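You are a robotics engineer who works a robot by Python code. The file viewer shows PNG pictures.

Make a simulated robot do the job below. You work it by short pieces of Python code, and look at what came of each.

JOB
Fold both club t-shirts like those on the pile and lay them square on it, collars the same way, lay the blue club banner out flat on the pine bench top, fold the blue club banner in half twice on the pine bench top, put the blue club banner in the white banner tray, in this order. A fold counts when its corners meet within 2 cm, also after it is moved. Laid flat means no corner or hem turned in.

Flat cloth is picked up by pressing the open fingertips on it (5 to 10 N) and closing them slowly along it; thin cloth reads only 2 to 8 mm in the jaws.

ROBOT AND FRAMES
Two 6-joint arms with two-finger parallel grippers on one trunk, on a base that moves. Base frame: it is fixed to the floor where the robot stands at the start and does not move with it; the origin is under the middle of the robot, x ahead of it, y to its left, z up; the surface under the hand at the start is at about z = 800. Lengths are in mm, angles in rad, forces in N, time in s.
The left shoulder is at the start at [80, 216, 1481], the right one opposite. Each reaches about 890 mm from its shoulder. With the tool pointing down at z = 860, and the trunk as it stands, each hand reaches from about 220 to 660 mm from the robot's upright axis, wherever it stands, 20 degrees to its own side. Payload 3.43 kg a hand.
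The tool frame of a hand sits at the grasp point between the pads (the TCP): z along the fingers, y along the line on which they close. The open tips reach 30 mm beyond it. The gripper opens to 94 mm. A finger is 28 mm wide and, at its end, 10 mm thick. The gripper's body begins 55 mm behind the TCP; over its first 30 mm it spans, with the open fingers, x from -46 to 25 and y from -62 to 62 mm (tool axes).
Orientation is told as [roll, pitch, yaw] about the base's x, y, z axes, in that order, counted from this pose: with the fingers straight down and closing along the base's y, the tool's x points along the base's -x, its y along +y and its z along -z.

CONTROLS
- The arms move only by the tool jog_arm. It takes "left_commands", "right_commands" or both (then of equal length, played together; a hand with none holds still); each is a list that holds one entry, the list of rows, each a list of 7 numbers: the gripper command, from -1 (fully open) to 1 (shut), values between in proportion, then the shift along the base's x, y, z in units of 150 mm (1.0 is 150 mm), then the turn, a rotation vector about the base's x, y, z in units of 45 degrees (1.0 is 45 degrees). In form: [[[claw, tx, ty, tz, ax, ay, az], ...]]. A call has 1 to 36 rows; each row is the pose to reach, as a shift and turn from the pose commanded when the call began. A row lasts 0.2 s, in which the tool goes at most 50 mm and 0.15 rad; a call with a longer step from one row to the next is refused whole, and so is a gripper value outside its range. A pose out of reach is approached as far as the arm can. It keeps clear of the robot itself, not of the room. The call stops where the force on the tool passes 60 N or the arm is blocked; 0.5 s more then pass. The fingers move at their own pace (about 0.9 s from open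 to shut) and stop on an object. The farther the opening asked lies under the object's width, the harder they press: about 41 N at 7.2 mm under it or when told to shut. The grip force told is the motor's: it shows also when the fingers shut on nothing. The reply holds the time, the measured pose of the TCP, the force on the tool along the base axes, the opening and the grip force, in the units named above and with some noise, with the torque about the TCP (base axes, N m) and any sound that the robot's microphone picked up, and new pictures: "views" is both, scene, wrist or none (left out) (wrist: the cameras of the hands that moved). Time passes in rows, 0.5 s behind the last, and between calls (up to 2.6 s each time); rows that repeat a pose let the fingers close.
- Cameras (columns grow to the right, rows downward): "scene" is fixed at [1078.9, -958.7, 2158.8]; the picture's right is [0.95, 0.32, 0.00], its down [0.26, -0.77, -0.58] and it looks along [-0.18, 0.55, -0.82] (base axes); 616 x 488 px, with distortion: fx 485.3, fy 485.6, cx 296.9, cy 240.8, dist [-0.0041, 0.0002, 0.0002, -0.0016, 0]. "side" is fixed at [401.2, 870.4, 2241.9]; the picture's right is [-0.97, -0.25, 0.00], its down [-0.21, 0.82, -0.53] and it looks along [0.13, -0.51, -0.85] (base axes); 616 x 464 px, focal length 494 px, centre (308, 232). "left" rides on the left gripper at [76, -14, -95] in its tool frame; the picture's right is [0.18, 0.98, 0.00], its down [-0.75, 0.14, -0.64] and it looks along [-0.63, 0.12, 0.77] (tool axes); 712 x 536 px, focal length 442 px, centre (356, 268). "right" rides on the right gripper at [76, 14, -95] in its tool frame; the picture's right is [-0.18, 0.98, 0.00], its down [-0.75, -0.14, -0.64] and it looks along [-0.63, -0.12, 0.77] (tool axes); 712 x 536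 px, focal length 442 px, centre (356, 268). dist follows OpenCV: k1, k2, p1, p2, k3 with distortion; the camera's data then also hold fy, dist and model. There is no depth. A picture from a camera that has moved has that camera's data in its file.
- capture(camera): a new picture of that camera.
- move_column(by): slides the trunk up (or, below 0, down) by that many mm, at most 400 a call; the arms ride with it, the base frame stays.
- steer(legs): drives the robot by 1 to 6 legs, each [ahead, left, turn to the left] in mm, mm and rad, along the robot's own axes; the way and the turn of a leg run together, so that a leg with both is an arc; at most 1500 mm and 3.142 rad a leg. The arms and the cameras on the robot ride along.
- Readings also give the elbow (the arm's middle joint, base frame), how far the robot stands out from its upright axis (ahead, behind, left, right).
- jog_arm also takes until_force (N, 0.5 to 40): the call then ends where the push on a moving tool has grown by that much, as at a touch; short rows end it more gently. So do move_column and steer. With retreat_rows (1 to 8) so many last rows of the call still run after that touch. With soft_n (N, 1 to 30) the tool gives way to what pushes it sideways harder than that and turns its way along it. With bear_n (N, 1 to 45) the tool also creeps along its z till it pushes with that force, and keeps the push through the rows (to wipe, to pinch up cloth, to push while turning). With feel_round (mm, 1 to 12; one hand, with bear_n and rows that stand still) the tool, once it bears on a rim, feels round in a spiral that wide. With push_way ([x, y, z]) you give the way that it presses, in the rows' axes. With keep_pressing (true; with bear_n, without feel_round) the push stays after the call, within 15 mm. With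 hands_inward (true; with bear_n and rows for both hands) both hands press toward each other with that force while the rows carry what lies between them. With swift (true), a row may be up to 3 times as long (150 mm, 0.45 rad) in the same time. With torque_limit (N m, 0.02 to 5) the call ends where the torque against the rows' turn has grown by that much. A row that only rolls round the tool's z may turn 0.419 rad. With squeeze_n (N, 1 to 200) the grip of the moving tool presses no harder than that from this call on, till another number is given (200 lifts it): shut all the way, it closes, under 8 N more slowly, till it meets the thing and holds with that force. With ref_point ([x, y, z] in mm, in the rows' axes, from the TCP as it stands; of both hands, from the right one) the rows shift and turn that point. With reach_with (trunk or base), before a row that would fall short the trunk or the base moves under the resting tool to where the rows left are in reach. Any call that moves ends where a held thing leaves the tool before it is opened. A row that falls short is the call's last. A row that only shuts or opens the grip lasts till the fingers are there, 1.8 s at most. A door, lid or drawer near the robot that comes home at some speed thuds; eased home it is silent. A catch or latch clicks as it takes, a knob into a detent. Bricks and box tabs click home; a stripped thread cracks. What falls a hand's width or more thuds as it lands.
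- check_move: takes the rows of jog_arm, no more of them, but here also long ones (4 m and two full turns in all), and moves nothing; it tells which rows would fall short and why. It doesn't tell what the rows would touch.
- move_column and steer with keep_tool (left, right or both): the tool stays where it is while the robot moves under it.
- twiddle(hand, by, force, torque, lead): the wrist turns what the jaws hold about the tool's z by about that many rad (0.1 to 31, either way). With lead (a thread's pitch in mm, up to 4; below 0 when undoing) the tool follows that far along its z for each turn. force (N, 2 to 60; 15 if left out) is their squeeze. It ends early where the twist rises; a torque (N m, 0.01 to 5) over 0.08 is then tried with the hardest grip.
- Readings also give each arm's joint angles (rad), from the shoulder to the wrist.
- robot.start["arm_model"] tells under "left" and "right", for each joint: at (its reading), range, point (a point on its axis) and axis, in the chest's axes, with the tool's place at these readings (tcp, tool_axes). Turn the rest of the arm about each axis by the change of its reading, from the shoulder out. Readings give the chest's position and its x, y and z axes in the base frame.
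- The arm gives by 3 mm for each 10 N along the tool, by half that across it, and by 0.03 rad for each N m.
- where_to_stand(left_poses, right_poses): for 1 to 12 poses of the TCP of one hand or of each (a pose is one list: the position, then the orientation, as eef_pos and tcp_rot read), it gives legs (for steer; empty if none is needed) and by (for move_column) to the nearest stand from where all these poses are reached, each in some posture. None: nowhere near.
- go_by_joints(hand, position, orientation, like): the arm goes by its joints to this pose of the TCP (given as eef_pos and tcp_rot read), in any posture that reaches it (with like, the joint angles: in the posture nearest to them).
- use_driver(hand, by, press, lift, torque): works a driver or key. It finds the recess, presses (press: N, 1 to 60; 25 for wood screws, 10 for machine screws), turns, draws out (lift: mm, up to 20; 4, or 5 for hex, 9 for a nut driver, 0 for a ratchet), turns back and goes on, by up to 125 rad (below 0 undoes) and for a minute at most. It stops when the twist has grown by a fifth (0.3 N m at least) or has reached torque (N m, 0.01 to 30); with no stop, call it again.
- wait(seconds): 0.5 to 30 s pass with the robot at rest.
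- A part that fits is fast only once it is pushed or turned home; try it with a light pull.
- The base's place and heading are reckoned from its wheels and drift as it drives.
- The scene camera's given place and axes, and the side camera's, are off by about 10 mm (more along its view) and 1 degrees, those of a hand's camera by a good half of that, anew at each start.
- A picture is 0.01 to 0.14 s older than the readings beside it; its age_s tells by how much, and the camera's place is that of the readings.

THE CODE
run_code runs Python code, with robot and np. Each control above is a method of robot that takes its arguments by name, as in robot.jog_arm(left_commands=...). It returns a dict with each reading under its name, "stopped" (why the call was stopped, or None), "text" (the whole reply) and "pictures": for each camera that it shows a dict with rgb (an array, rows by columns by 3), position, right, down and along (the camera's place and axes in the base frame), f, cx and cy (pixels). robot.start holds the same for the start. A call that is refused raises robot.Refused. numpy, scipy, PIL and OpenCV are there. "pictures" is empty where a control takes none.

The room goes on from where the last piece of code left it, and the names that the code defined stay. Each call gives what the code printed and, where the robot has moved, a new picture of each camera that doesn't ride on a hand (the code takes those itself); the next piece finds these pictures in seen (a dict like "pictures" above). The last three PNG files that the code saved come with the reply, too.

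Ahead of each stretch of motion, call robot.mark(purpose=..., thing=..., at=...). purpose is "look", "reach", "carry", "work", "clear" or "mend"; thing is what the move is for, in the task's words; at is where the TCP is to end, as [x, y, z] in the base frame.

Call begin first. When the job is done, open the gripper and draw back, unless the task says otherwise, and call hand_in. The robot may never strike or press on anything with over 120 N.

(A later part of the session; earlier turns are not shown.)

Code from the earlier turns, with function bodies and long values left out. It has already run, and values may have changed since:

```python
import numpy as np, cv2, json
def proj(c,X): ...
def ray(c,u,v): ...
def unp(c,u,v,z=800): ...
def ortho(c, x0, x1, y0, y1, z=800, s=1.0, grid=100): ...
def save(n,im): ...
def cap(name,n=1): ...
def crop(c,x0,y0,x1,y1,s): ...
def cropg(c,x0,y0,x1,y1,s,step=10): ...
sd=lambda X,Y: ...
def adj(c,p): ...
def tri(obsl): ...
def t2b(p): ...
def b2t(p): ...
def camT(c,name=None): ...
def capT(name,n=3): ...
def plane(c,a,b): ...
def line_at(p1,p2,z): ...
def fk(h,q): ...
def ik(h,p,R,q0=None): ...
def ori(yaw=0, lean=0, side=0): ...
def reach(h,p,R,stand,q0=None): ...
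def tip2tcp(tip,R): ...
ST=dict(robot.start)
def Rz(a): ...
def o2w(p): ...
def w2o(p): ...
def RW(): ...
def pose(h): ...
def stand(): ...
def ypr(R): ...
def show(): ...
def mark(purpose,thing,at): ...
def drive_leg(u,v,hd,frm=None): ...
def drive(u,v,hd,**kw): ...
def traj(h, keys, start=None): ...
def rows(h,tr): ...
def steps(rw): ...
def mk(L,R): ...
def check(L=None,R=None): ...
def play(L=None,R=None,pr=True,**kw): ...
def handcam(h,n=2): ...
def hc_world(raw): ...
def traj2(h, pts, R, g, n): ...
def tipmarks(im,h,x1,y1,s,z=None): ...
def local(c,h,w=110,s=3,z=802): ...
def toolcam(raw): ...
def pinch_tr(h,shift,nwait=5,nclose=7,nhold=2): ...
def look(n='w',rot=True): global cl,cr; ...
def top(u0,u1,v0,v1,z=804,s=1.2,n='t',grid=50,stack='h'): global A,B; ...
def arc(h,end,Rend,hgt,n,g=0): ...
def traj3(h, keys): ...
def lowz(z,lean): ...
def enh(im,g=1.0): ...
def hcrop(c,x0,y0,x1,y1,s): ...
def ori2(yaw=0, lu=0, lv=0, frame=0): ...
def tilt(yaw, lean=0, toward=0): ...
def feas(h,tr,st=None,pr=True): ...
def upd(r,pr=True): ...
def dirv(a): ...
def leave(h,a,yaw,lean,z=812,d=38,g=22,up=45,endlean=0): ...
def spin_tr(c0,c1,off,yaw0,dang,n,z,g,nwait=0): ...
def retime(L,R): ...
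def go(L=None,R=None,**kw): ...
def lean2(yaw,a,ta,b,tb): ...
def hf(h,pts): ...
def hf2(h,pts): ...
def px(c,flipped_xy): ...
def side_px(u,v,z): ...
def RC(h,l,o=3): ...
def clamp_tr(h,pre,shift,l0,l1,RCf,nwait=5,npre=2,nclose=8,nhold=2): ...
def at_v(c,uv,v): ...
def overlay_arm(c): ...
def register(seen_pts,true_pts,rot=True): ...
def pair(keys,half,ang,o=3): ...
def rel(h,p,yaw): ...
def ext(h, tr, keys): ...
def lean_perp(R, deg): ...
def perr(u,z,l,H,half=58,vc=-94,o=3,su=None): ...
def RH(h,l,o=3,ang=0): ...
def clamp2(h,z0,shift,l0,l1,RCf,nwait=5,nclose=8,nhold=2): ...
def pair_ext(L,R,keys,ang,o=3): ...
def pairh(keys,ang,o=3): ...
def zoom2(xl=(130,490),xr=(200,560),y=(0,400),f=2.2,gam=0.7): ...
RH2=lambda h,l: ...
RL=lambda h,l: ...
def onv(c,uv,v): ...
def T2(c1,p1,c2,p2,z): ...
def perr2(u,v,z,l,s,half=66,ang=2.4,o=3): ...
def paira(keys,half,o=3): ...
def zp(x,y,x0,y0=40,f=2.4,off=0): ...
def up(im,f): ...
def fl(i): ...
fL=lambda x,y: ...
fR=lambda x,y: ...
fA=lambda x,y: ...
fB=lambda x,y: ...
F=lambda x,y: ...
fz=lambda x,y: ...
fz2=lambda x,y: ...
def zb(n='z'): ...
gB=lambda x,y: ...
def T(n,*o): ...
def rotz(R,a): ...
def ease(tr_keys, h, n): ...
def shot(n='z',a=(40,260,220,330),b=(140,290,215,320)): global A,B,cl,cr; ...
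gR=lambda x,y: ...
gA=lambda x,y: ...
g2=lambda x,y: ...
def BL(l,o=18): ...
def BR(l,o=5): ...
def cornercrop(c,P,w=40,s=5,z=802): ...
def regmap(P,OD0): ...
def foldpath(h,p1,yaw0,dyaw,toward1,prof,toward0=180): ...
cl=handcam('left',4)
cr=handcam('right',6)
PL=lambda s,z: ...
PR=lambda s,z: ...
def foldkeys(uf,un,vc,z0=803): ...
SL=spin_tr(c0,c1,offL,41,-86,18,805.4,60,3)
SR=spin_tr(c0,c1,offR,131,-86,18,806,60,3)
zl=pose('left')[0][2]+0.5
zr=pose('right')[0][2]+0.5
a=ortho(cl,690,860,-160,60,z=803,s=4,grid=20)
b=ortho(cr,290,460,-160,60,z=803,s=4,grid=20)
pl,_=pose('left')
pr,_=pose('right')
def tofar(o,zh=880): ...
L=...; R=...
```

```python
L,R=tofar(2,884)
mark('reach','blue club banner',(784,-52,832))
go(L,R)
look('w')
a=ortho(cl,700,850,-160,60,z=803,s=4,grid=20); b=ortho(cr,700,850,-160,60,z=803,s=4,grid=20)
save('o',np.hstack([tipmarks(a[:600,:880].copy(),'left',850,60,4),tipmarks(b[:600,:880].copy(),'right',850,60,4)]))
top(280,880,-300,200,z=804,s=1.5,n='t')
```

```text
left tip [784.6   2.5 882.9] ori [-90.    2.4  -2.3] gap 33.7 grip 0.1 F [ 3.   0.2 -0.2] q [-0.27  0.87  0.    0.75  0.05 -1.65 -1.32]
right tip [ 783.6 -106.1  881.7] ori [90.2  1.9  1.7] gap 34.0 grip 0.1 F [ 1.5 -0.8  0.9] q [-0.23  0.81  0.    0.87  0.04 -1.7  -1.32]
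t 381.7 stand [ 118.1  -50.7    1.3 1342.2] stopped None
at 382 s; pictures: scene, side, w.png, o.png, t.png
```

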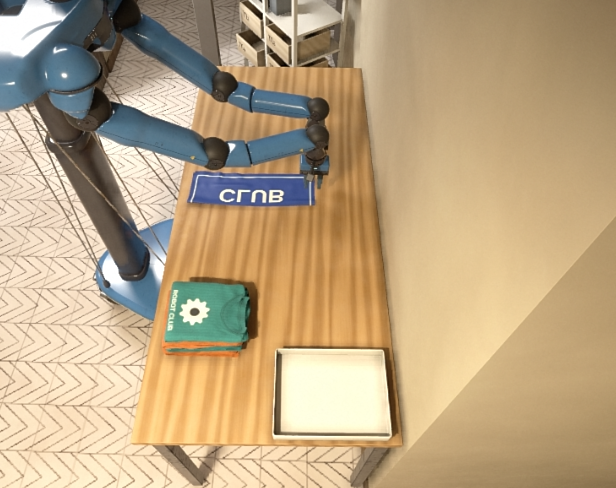

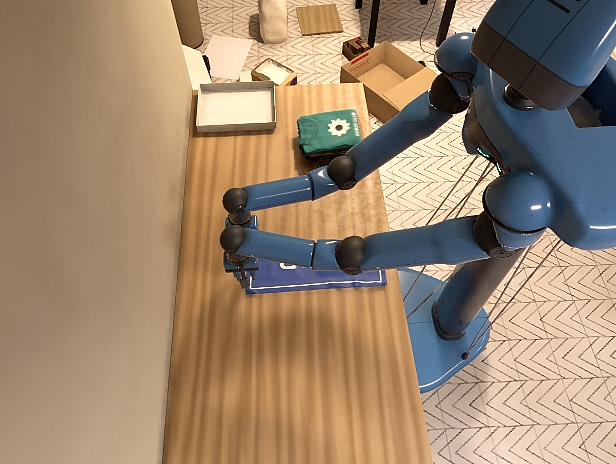

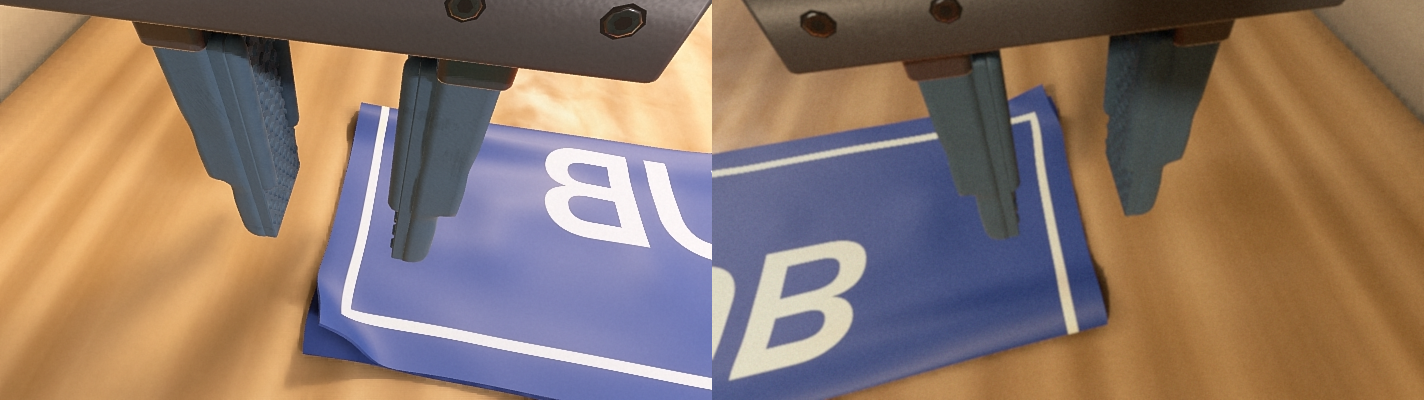

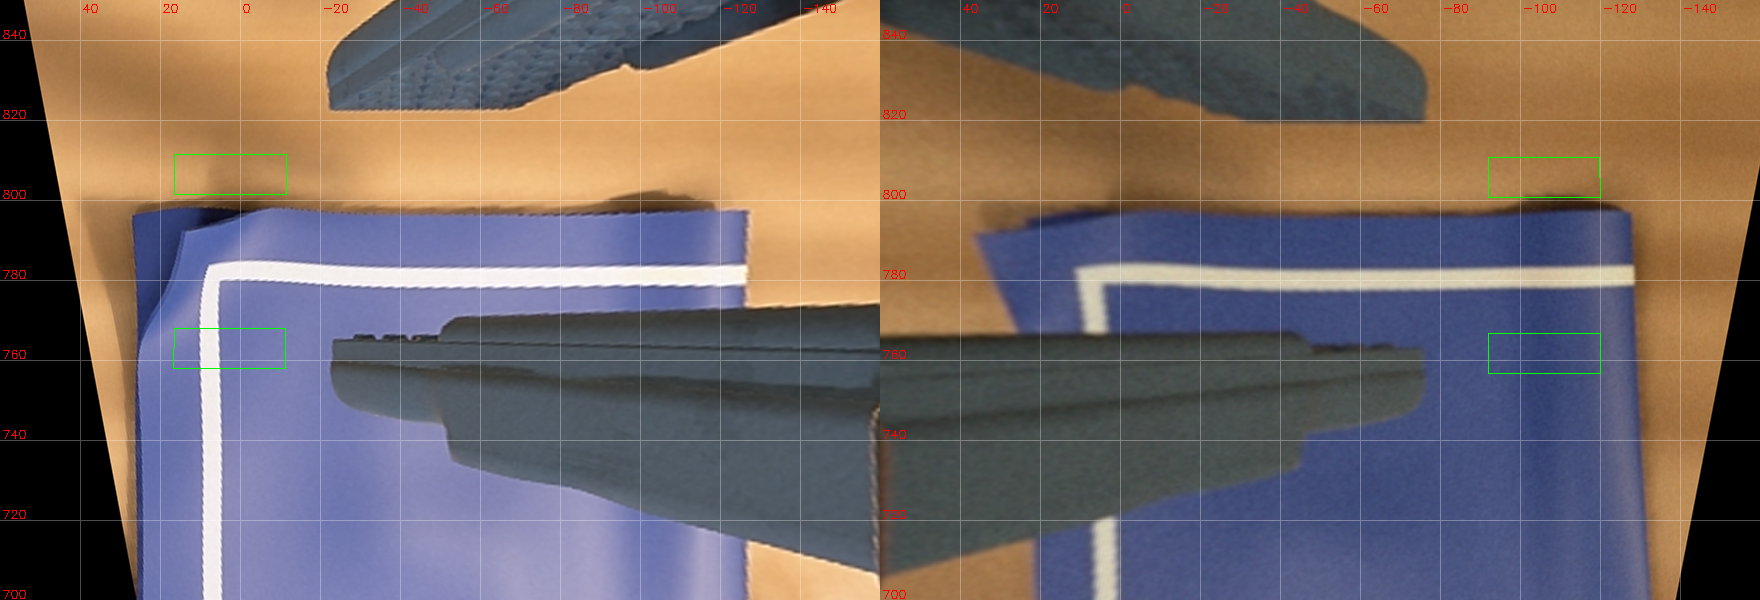

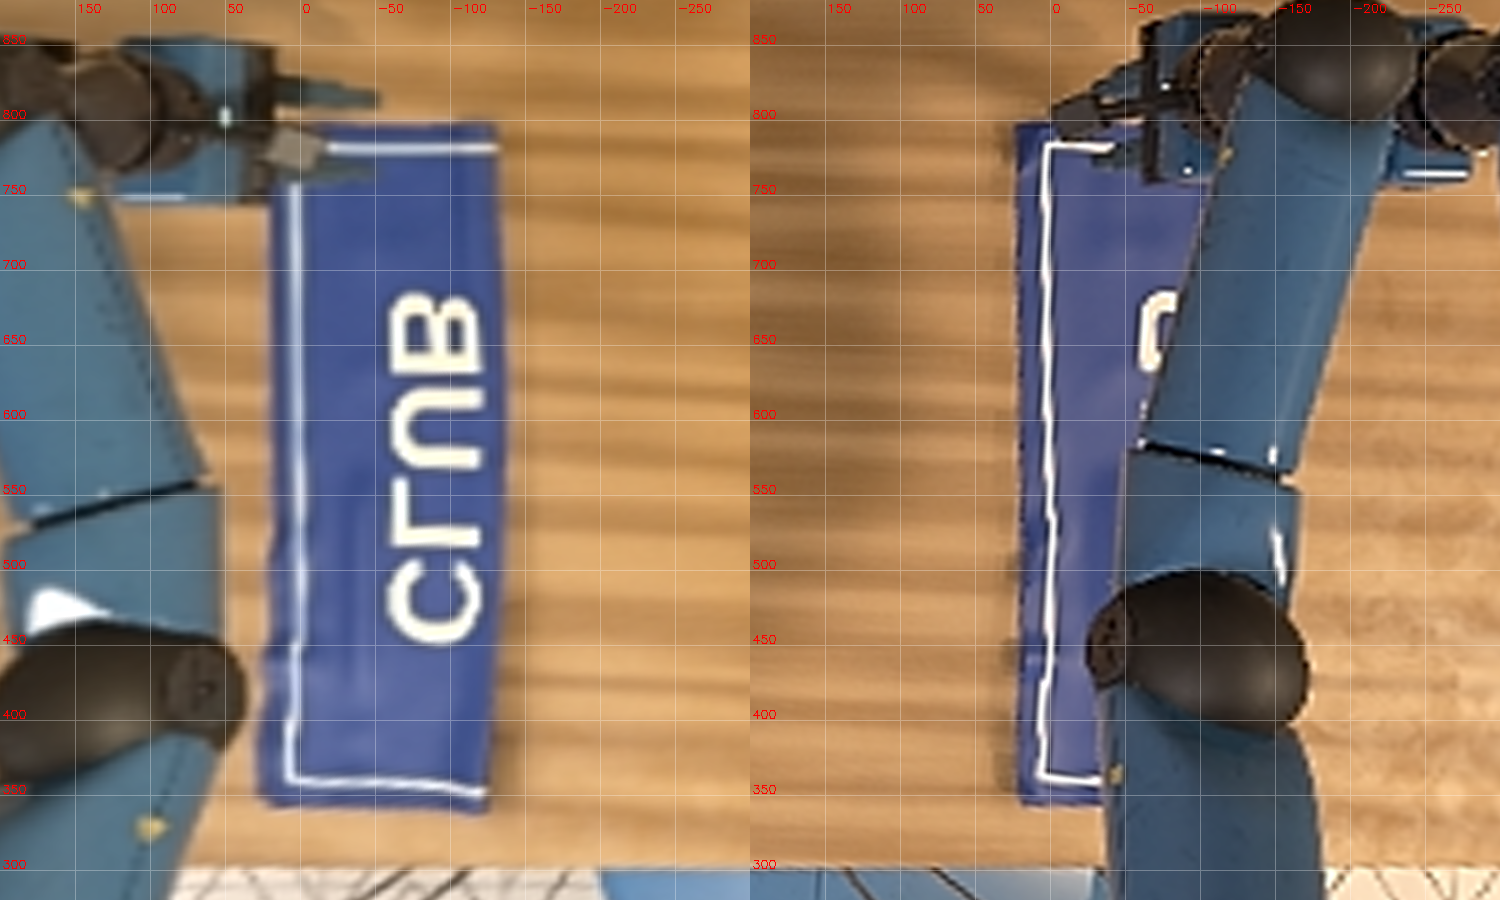

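```python
mark('reach','blue club banner',(785,-52,833))
upd(robot.move_column(by=-73)); show()
look('w')
a=ortho(cl,720,840,-160,60,z=803,s=4,grid=20); b=ortho(cr,720,840,-160,60,z=803,s=4,grid=20)
save('o',np.hstack([tipmarks(a[:480,:880].copy(),'left',840,60,4),tipmarks(b[:480,:880].copy(),'right',840,60,4)]))
```

```text
left tip [784.8   2.4 810.5] ori [-90.    2.4  -2.3] gap 33.7 grip 0.1 F [1.8 0.2 0.1] q [-0.27  0.87  0.    0.75  0.05 -1.65 -1.32]
right tip [ 783.3 -105.9  810. ] ori [90.2  1.9  1.7] gap 34.0 grip 0.0 F [ 0.  -2.1 -0.2] q [-0.23  0.81  0.    0.88  0.04 -1.71 -1.32]
t 383.2 stand [ 118.1  -50.7    1.3 1269.2] stopped None
at 383 s; pictures: scene, side, w.png, o.png
```

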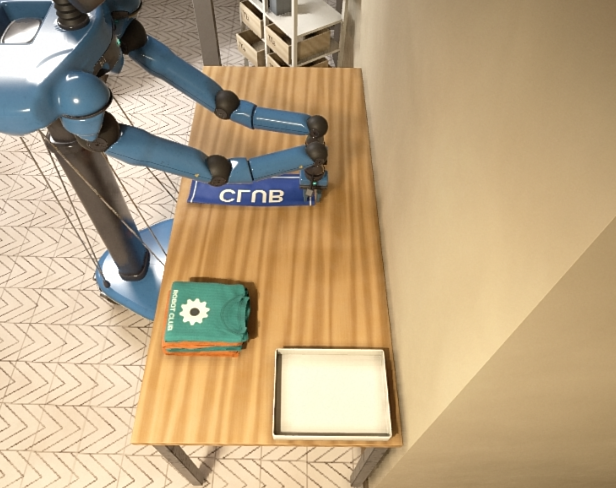

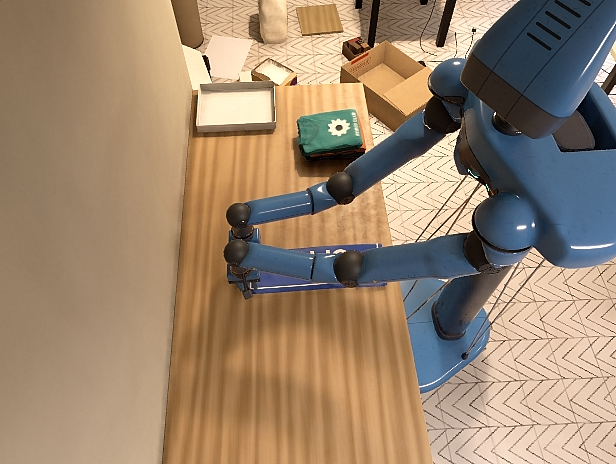

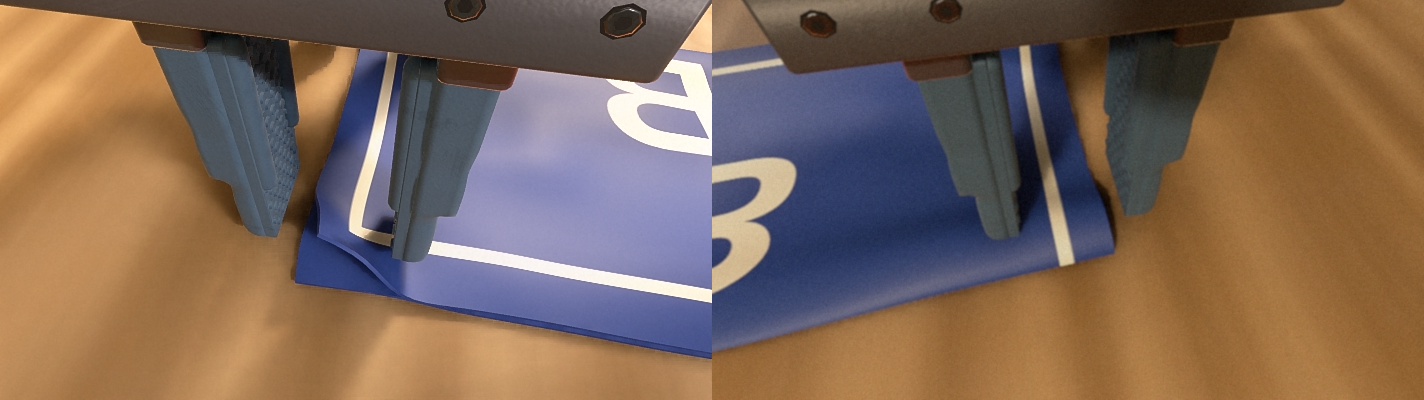

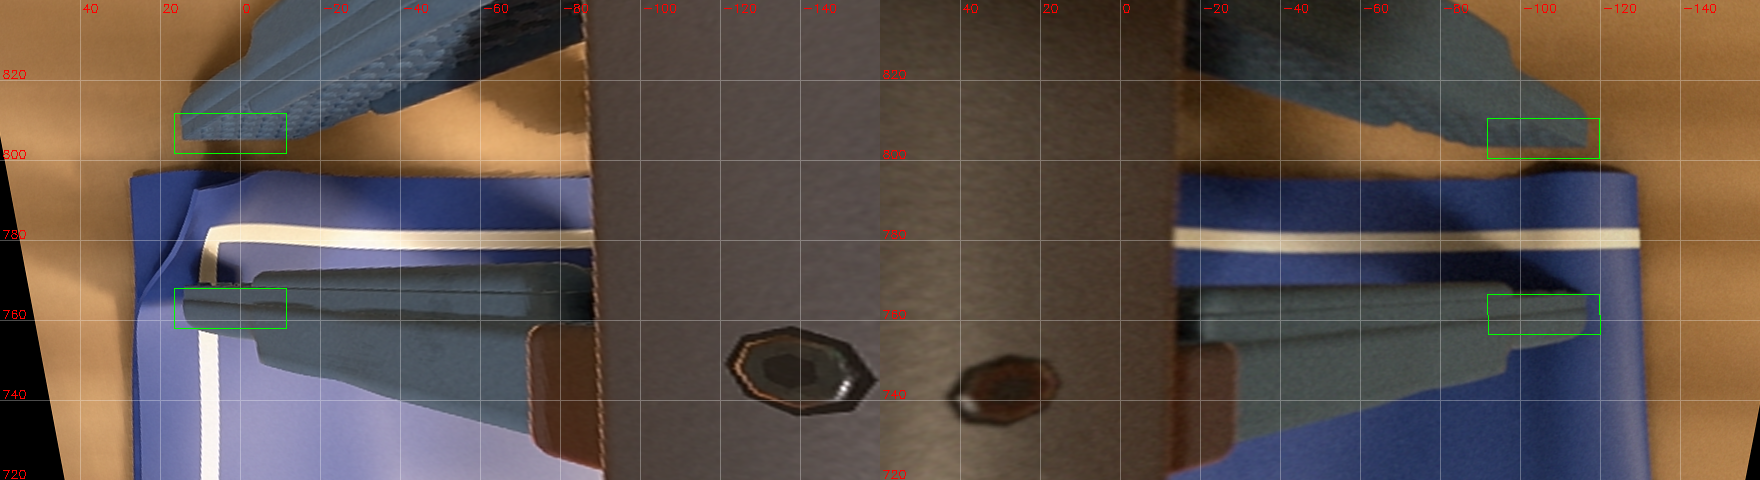

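```python
RC2=lambda h,l: RH(h,l,2)
L=clamp2('left',803.5,(-2,0,0),-2,-4,RC2,6,8); R=clamp2('right',803.5,(-2,0,0),-2,-4,RC2,6,8)
mark('reach','blue club banner',(783,-52,832))
go(L,R,bear_n=8)
look('w'); save('w',up(np.hstack([cl['rgb'][:400][::-1,::-1][100:400,150:550],cr['rgb'][:400][::-1,::-1][100:400,162:562]]),2.2))
top(280,880,-300,200,z=804,s=1.5,n='t')
```

```text
| left_mean force: [3.93, -0.5, 7.82] | right_mean force: [1.22, 2.37, 8.94]
left tip [783.    0.7 802.9] ori [-89.5   1.9  -3.7] gap 6.6 grip 14.6 F [ 3.7 -1.6  8. ] q [-0.28  0.92  0.    0.64  0.05 -1.61 -1.31]
right tip [ 782.6 -105.5  805.4] ori [89.8  2.4  3.6] gap 7.3 grip 16.2 F [1.3 2.4 8. ] q [-0.22  0.84  0.    0.78  0.06 -1.68 -1.32]
t 386.6 stand [ 118.1  -50.7    1.3 1269.2] stopped None
at 387 s; pictures: scene, side, w.png, t.png
```

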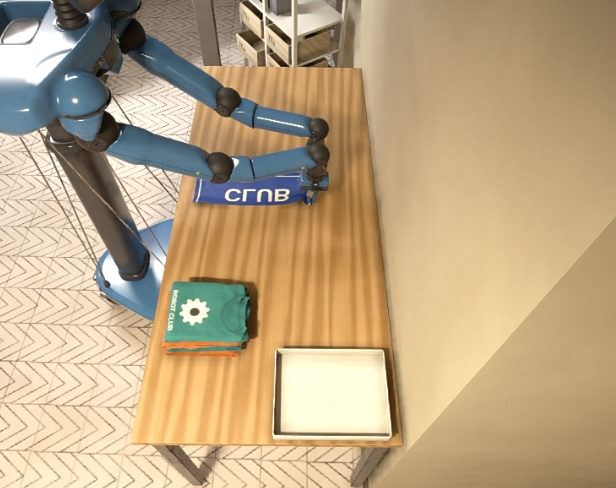

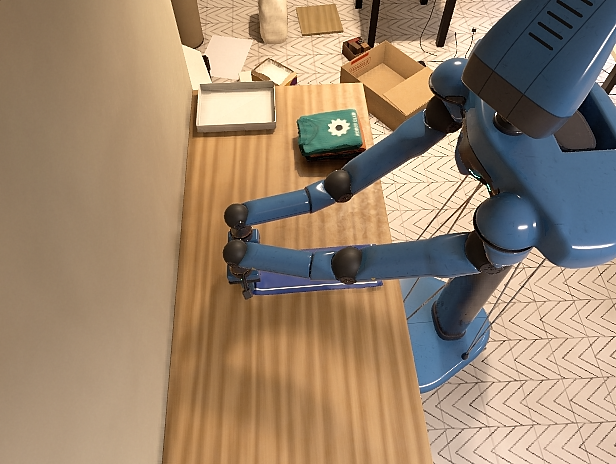

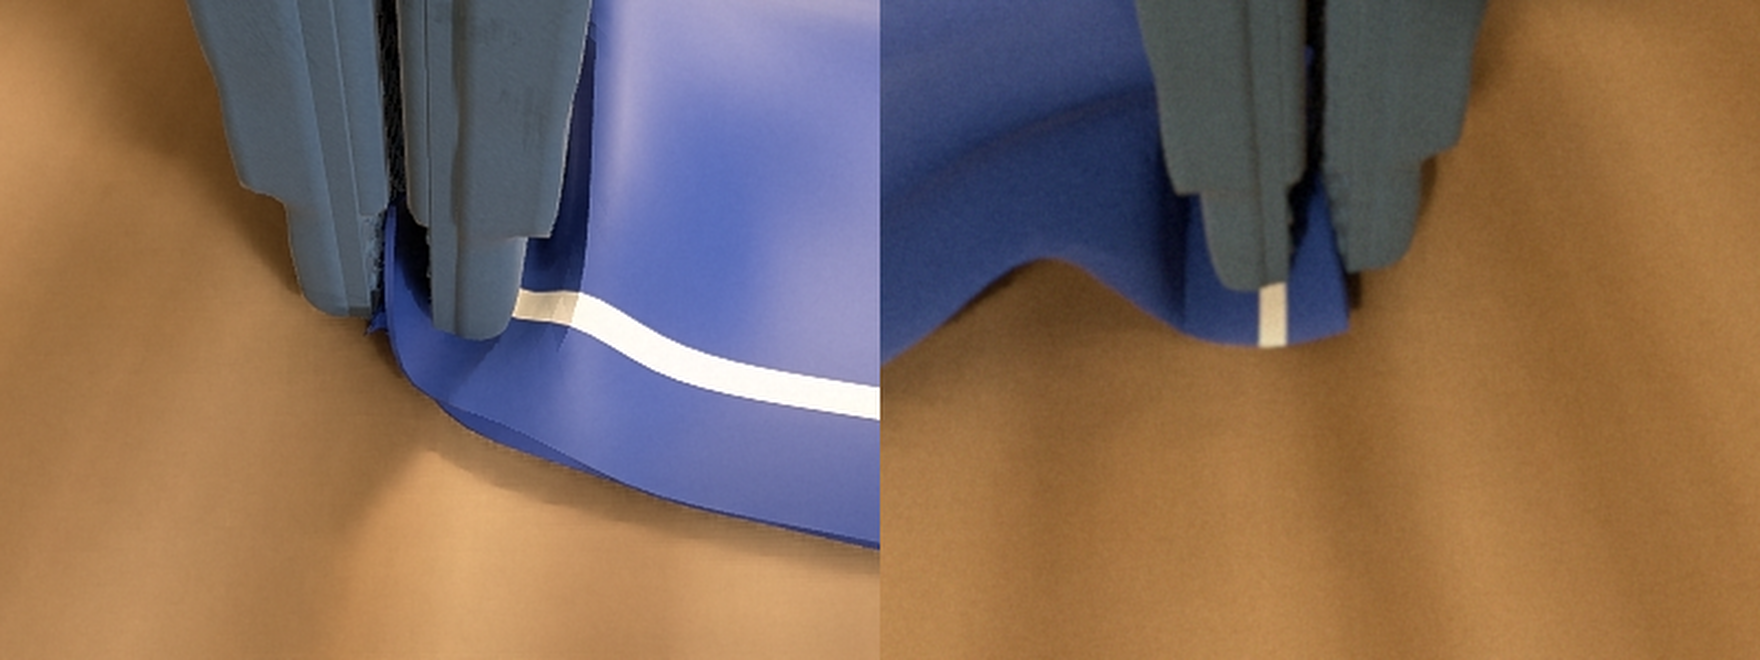

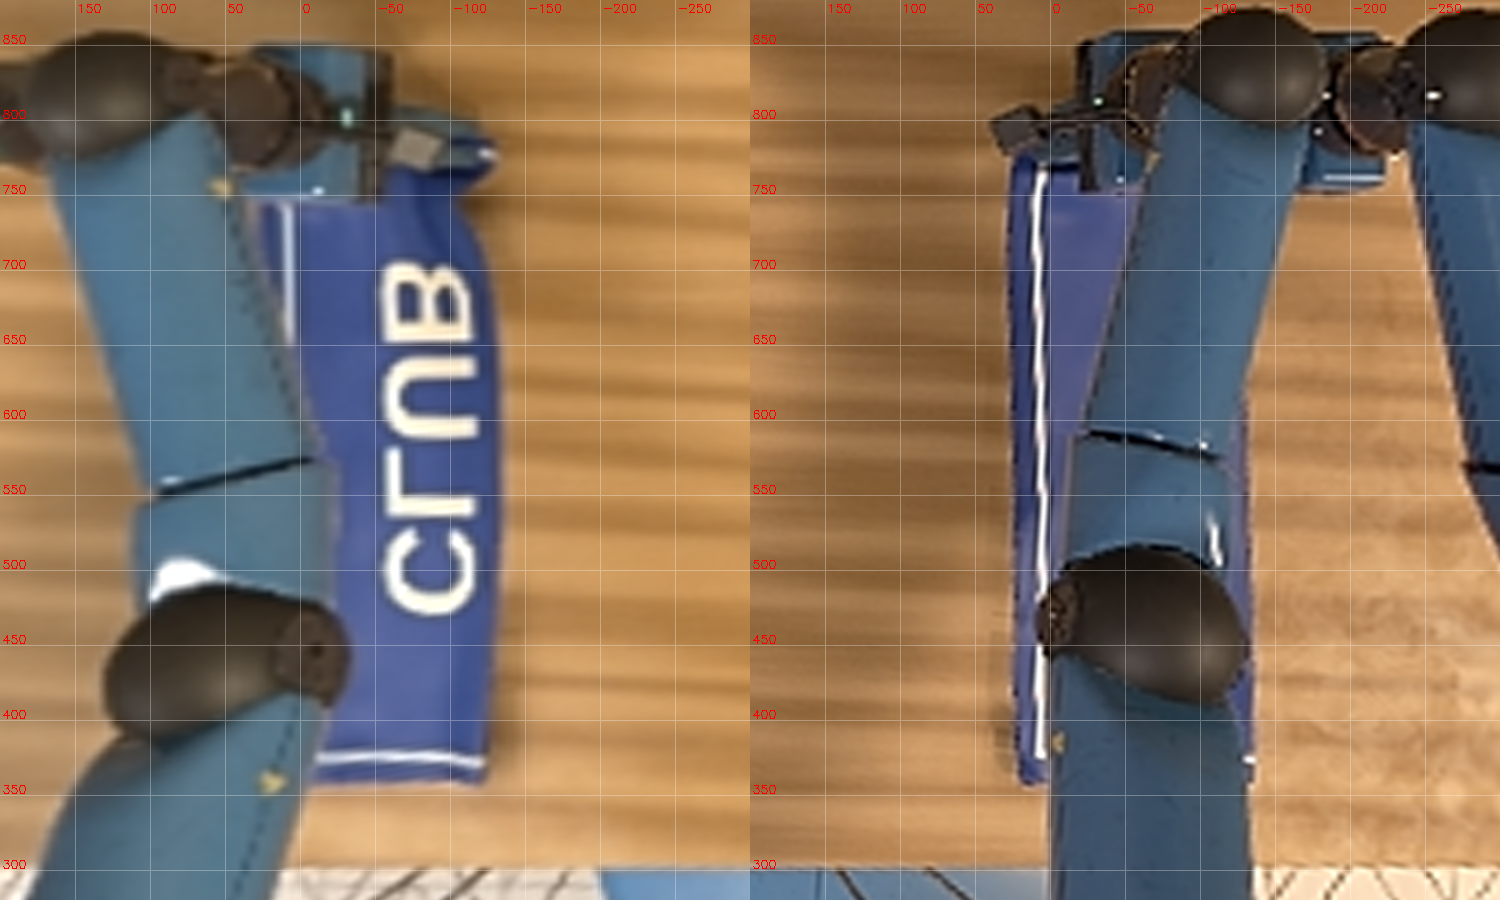

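```python
cl=handcam('left',4); cr=handcam('right',4)
def gz(c,x,y,w,h,f,gam=0.6):
    im=c['rgb'][:400][::-1,::-1][y:y+h,x:x+w]
    return up((255*(im/255.)**gam).astype(np.uint8),f)
save('w',np.hstack([gz(cl,290,160,150,150,5.5),gz(cr,270,150,150,150,5.5,0.5)]))
save('f',np.hstack([cl['rgb'][:400][::-1,::-1],cr['rgb'][:400][::-1,::-1]]))
print(ST['left_finger_gap'],ST['right_finger_gap'])
```

```text
6.6 7.3
at 387 s; pictures: w.png, f.png
```

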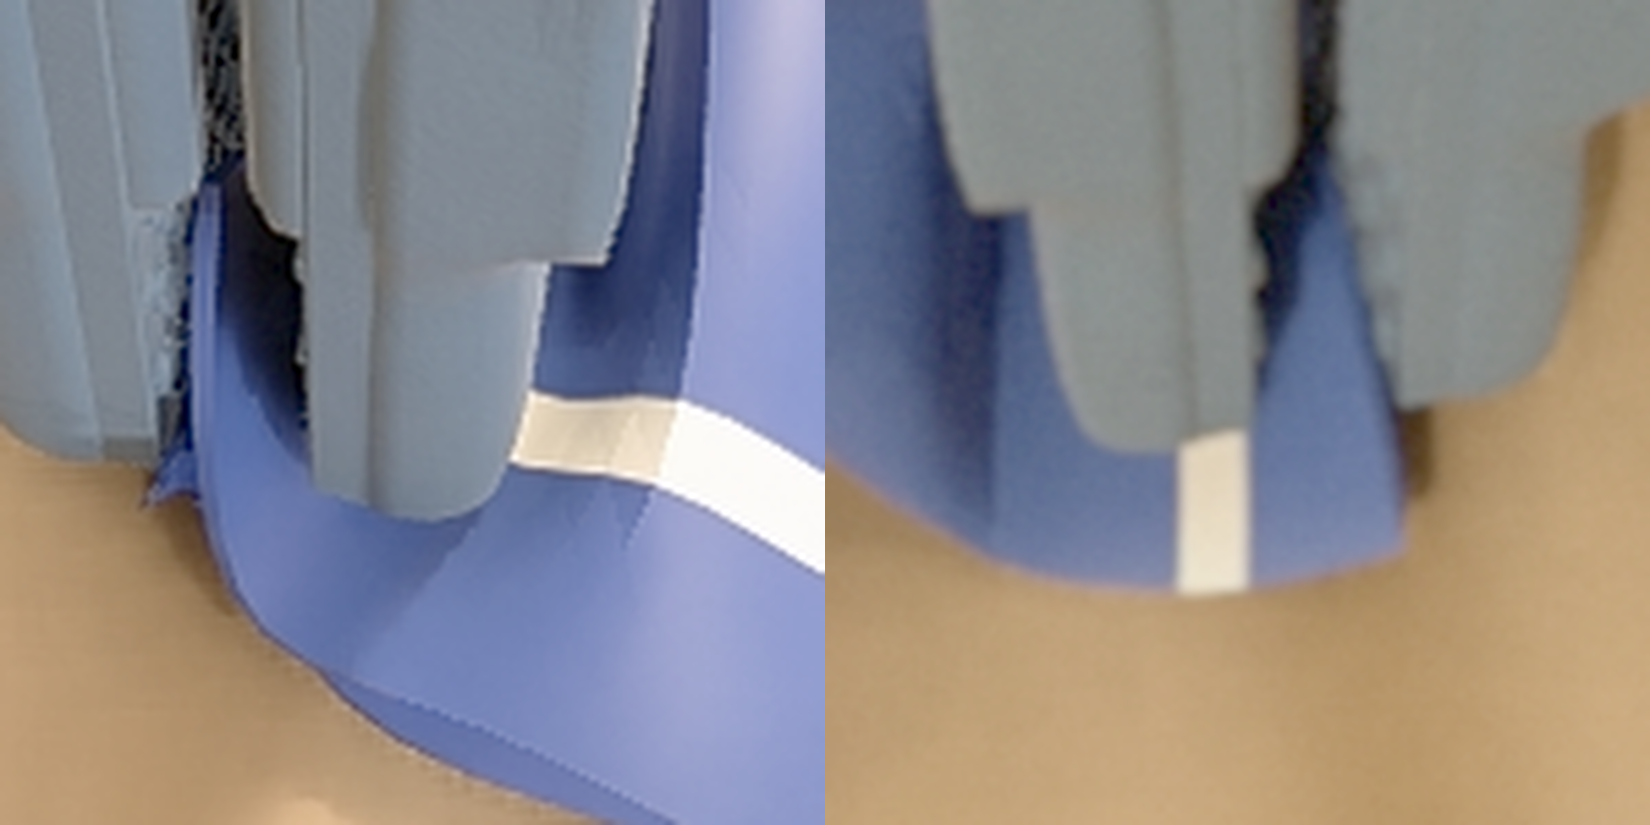

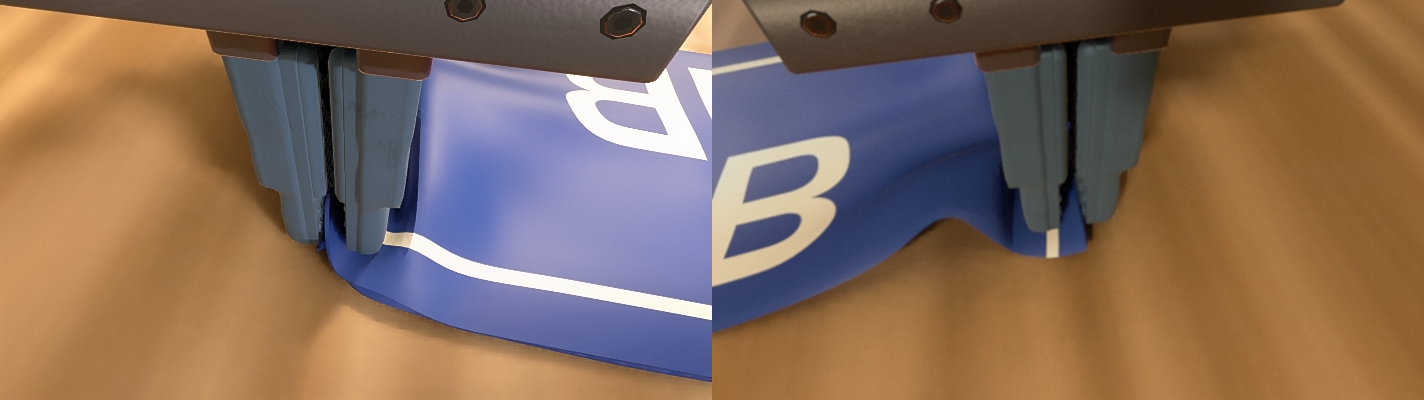

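```python
mark('work','blue club banner',(783,-52,915))
upd(robot.move_column(by=80)); show()
cl=handcam('left',2); cr=handcam('right',2)
save('w',np.hstack([gz(cl,200,100,300,300,2.8,0.8),gz(cr,200,100,300,300,2.8,0.6)]))
top(280,880,-300,200,z=804,s=1.5,n='t')
```

```text
left tip [782.7   1.9 877. ] ori [-89.5   1.8  -4.1] gap 2.3 grip 41.2 F [ 3.4 -0.5  0.7] q [-0.28  0.92  0.    0.63  0.05 -1.6  -1.31]
right tip [ 781.6 -106.   879.3] ori [89.7  2.4  4. ] gap 2.0 grip 41.2 F [ 0.2  0.1 -3.1] q [-0.22  0.84  0.    0.78  0.06 -1.68 -1.32]
t 388.1 stand [ 118.1  -50.7    1.3 1348.8] stopped None
at 388 s; pictures: scene, side, w.png, t.png
```

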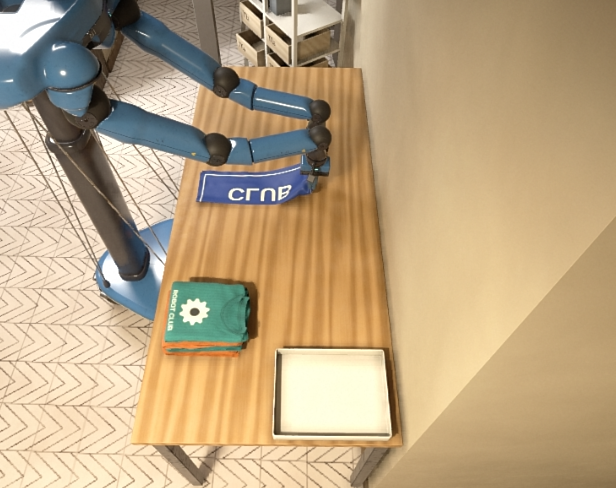

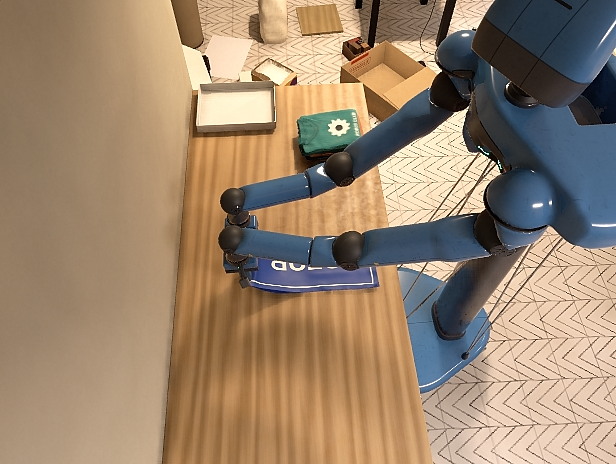

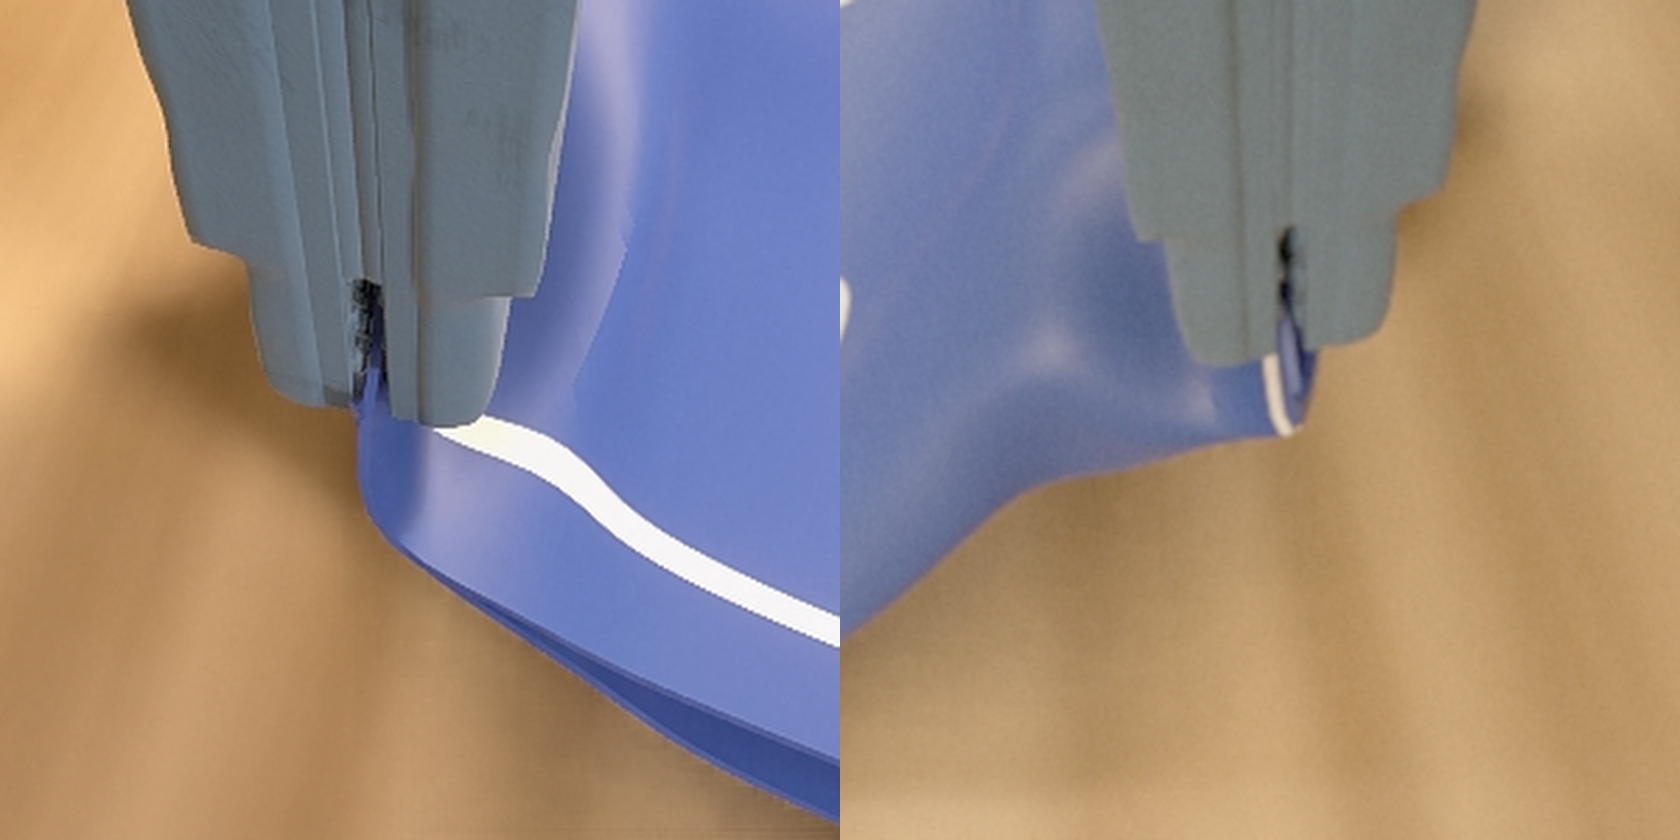

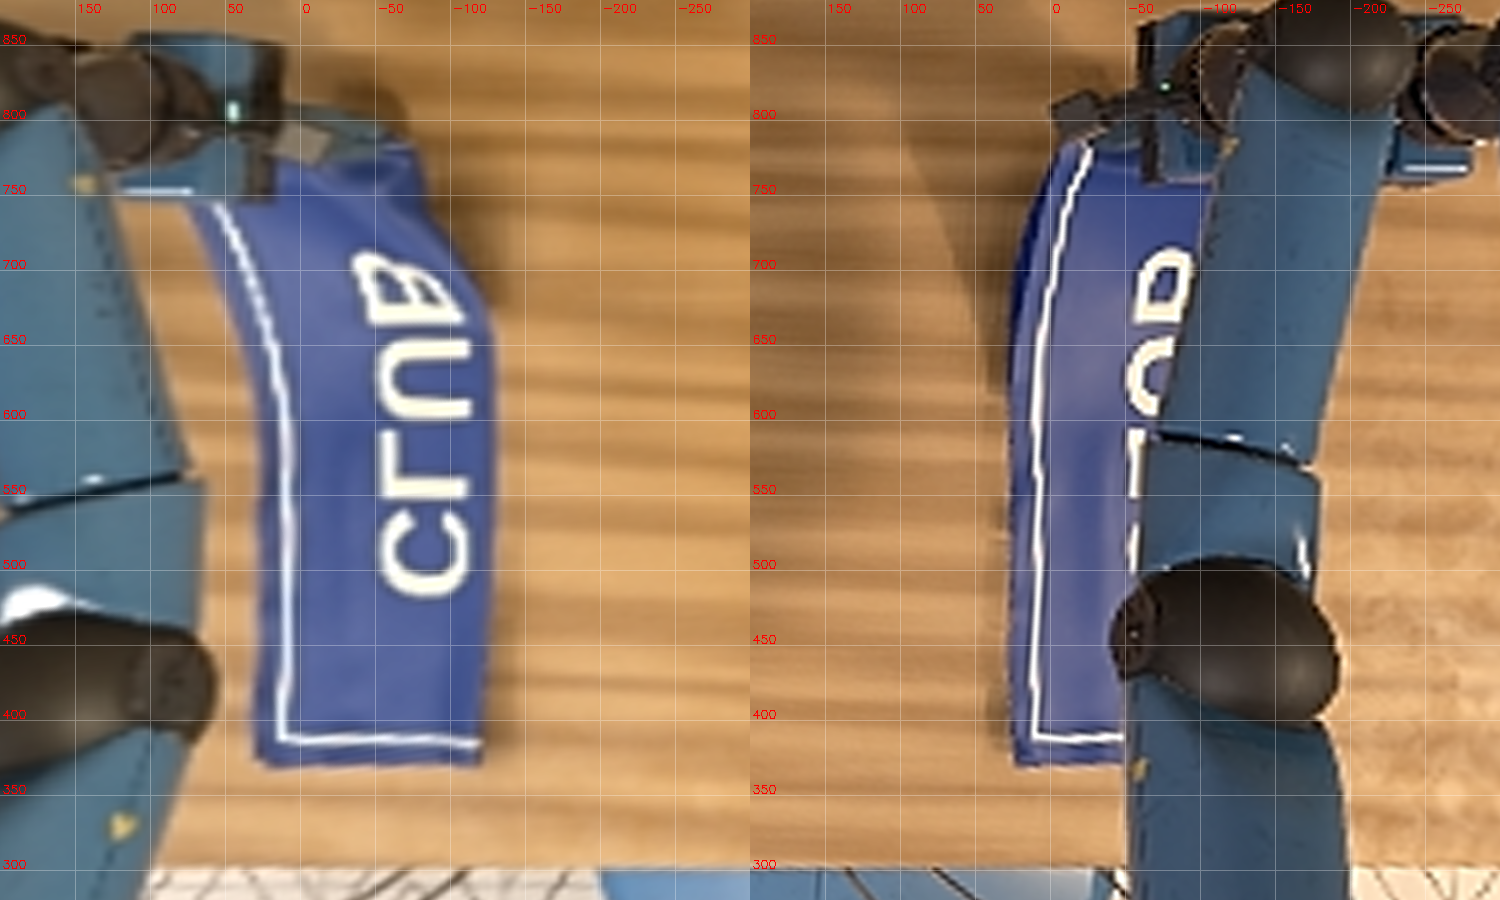

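```python
keys=[(4,(715,-51,930),10,0,54),(9,(605,-50,972),27,0,54),(14,(495,-49,945),30,0,54),(18,(425,-48,890),25,0,54),(21,(398,-48,852),21,0,54)]
L,R=pairh(keys,0,2)
feas('left',L);feas('right',R)
mark('work','blue club banner',(385,-48,880))
go(L,R)
cl=handcam('left',2); cr=handcam('right',2)
save('w',np.hstack([cl['rgb'][:400][::-1,::-1],cr['rgb'][:400][::-1,::-1]]))
a=ortho(cl,320,480,-160,70,z=804,s=3.8,grid=20); b=ortho(cr,320,480,-160,70,z=804,s=3.8,grid=20)
save('o',np.hstack([tipmarks(a[:600,:870].copy(),'left',480,70,3.8),tipmarks(b[:600,:870].copy(),'right',480,70,3.8)]))
top(280,700,-300,200,z=804,s=1.7,n='t')
```

```text
left err 0.0 at 20 qmin [-0.92 -0.43  0.    0.96 -0.31 -1.91 -1.3 ] qmax [-0.29  0.77  0.    2.43  0.03 -1.63 -0.73]
right err 0.0 at 20 qmin [-0.92 -0.45  0.    1.05 -0.32 -1.92 -1.3 ] qmax [-0.23  0.72  0.    2.45  0.04 -1.64 -0.68]
left tip [397.4   6.  852.4] ori [-91.    1.7  20.9] gap 2.0 grip 41.1 F [ 2.6 -0.3  2.2] q [-0.92 -0.43  0.    2.33 -0.26 -1.64 -0.74]
right tip [ 397.5 -102.2  852.8] ori [ 90.7   1.7 -20.8] gap 2.0 grip 41.4 F [-2.  -0.6  0.3] q [-0.92 -0.44  0.    2.34 -0.27 -1.65 -0.69]
t 392.8 stand [ 118.1  -50.7    1.3 1348.8] stopped None
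at 393 s; pictures: scene, side, w.png, o.png, t.png
```

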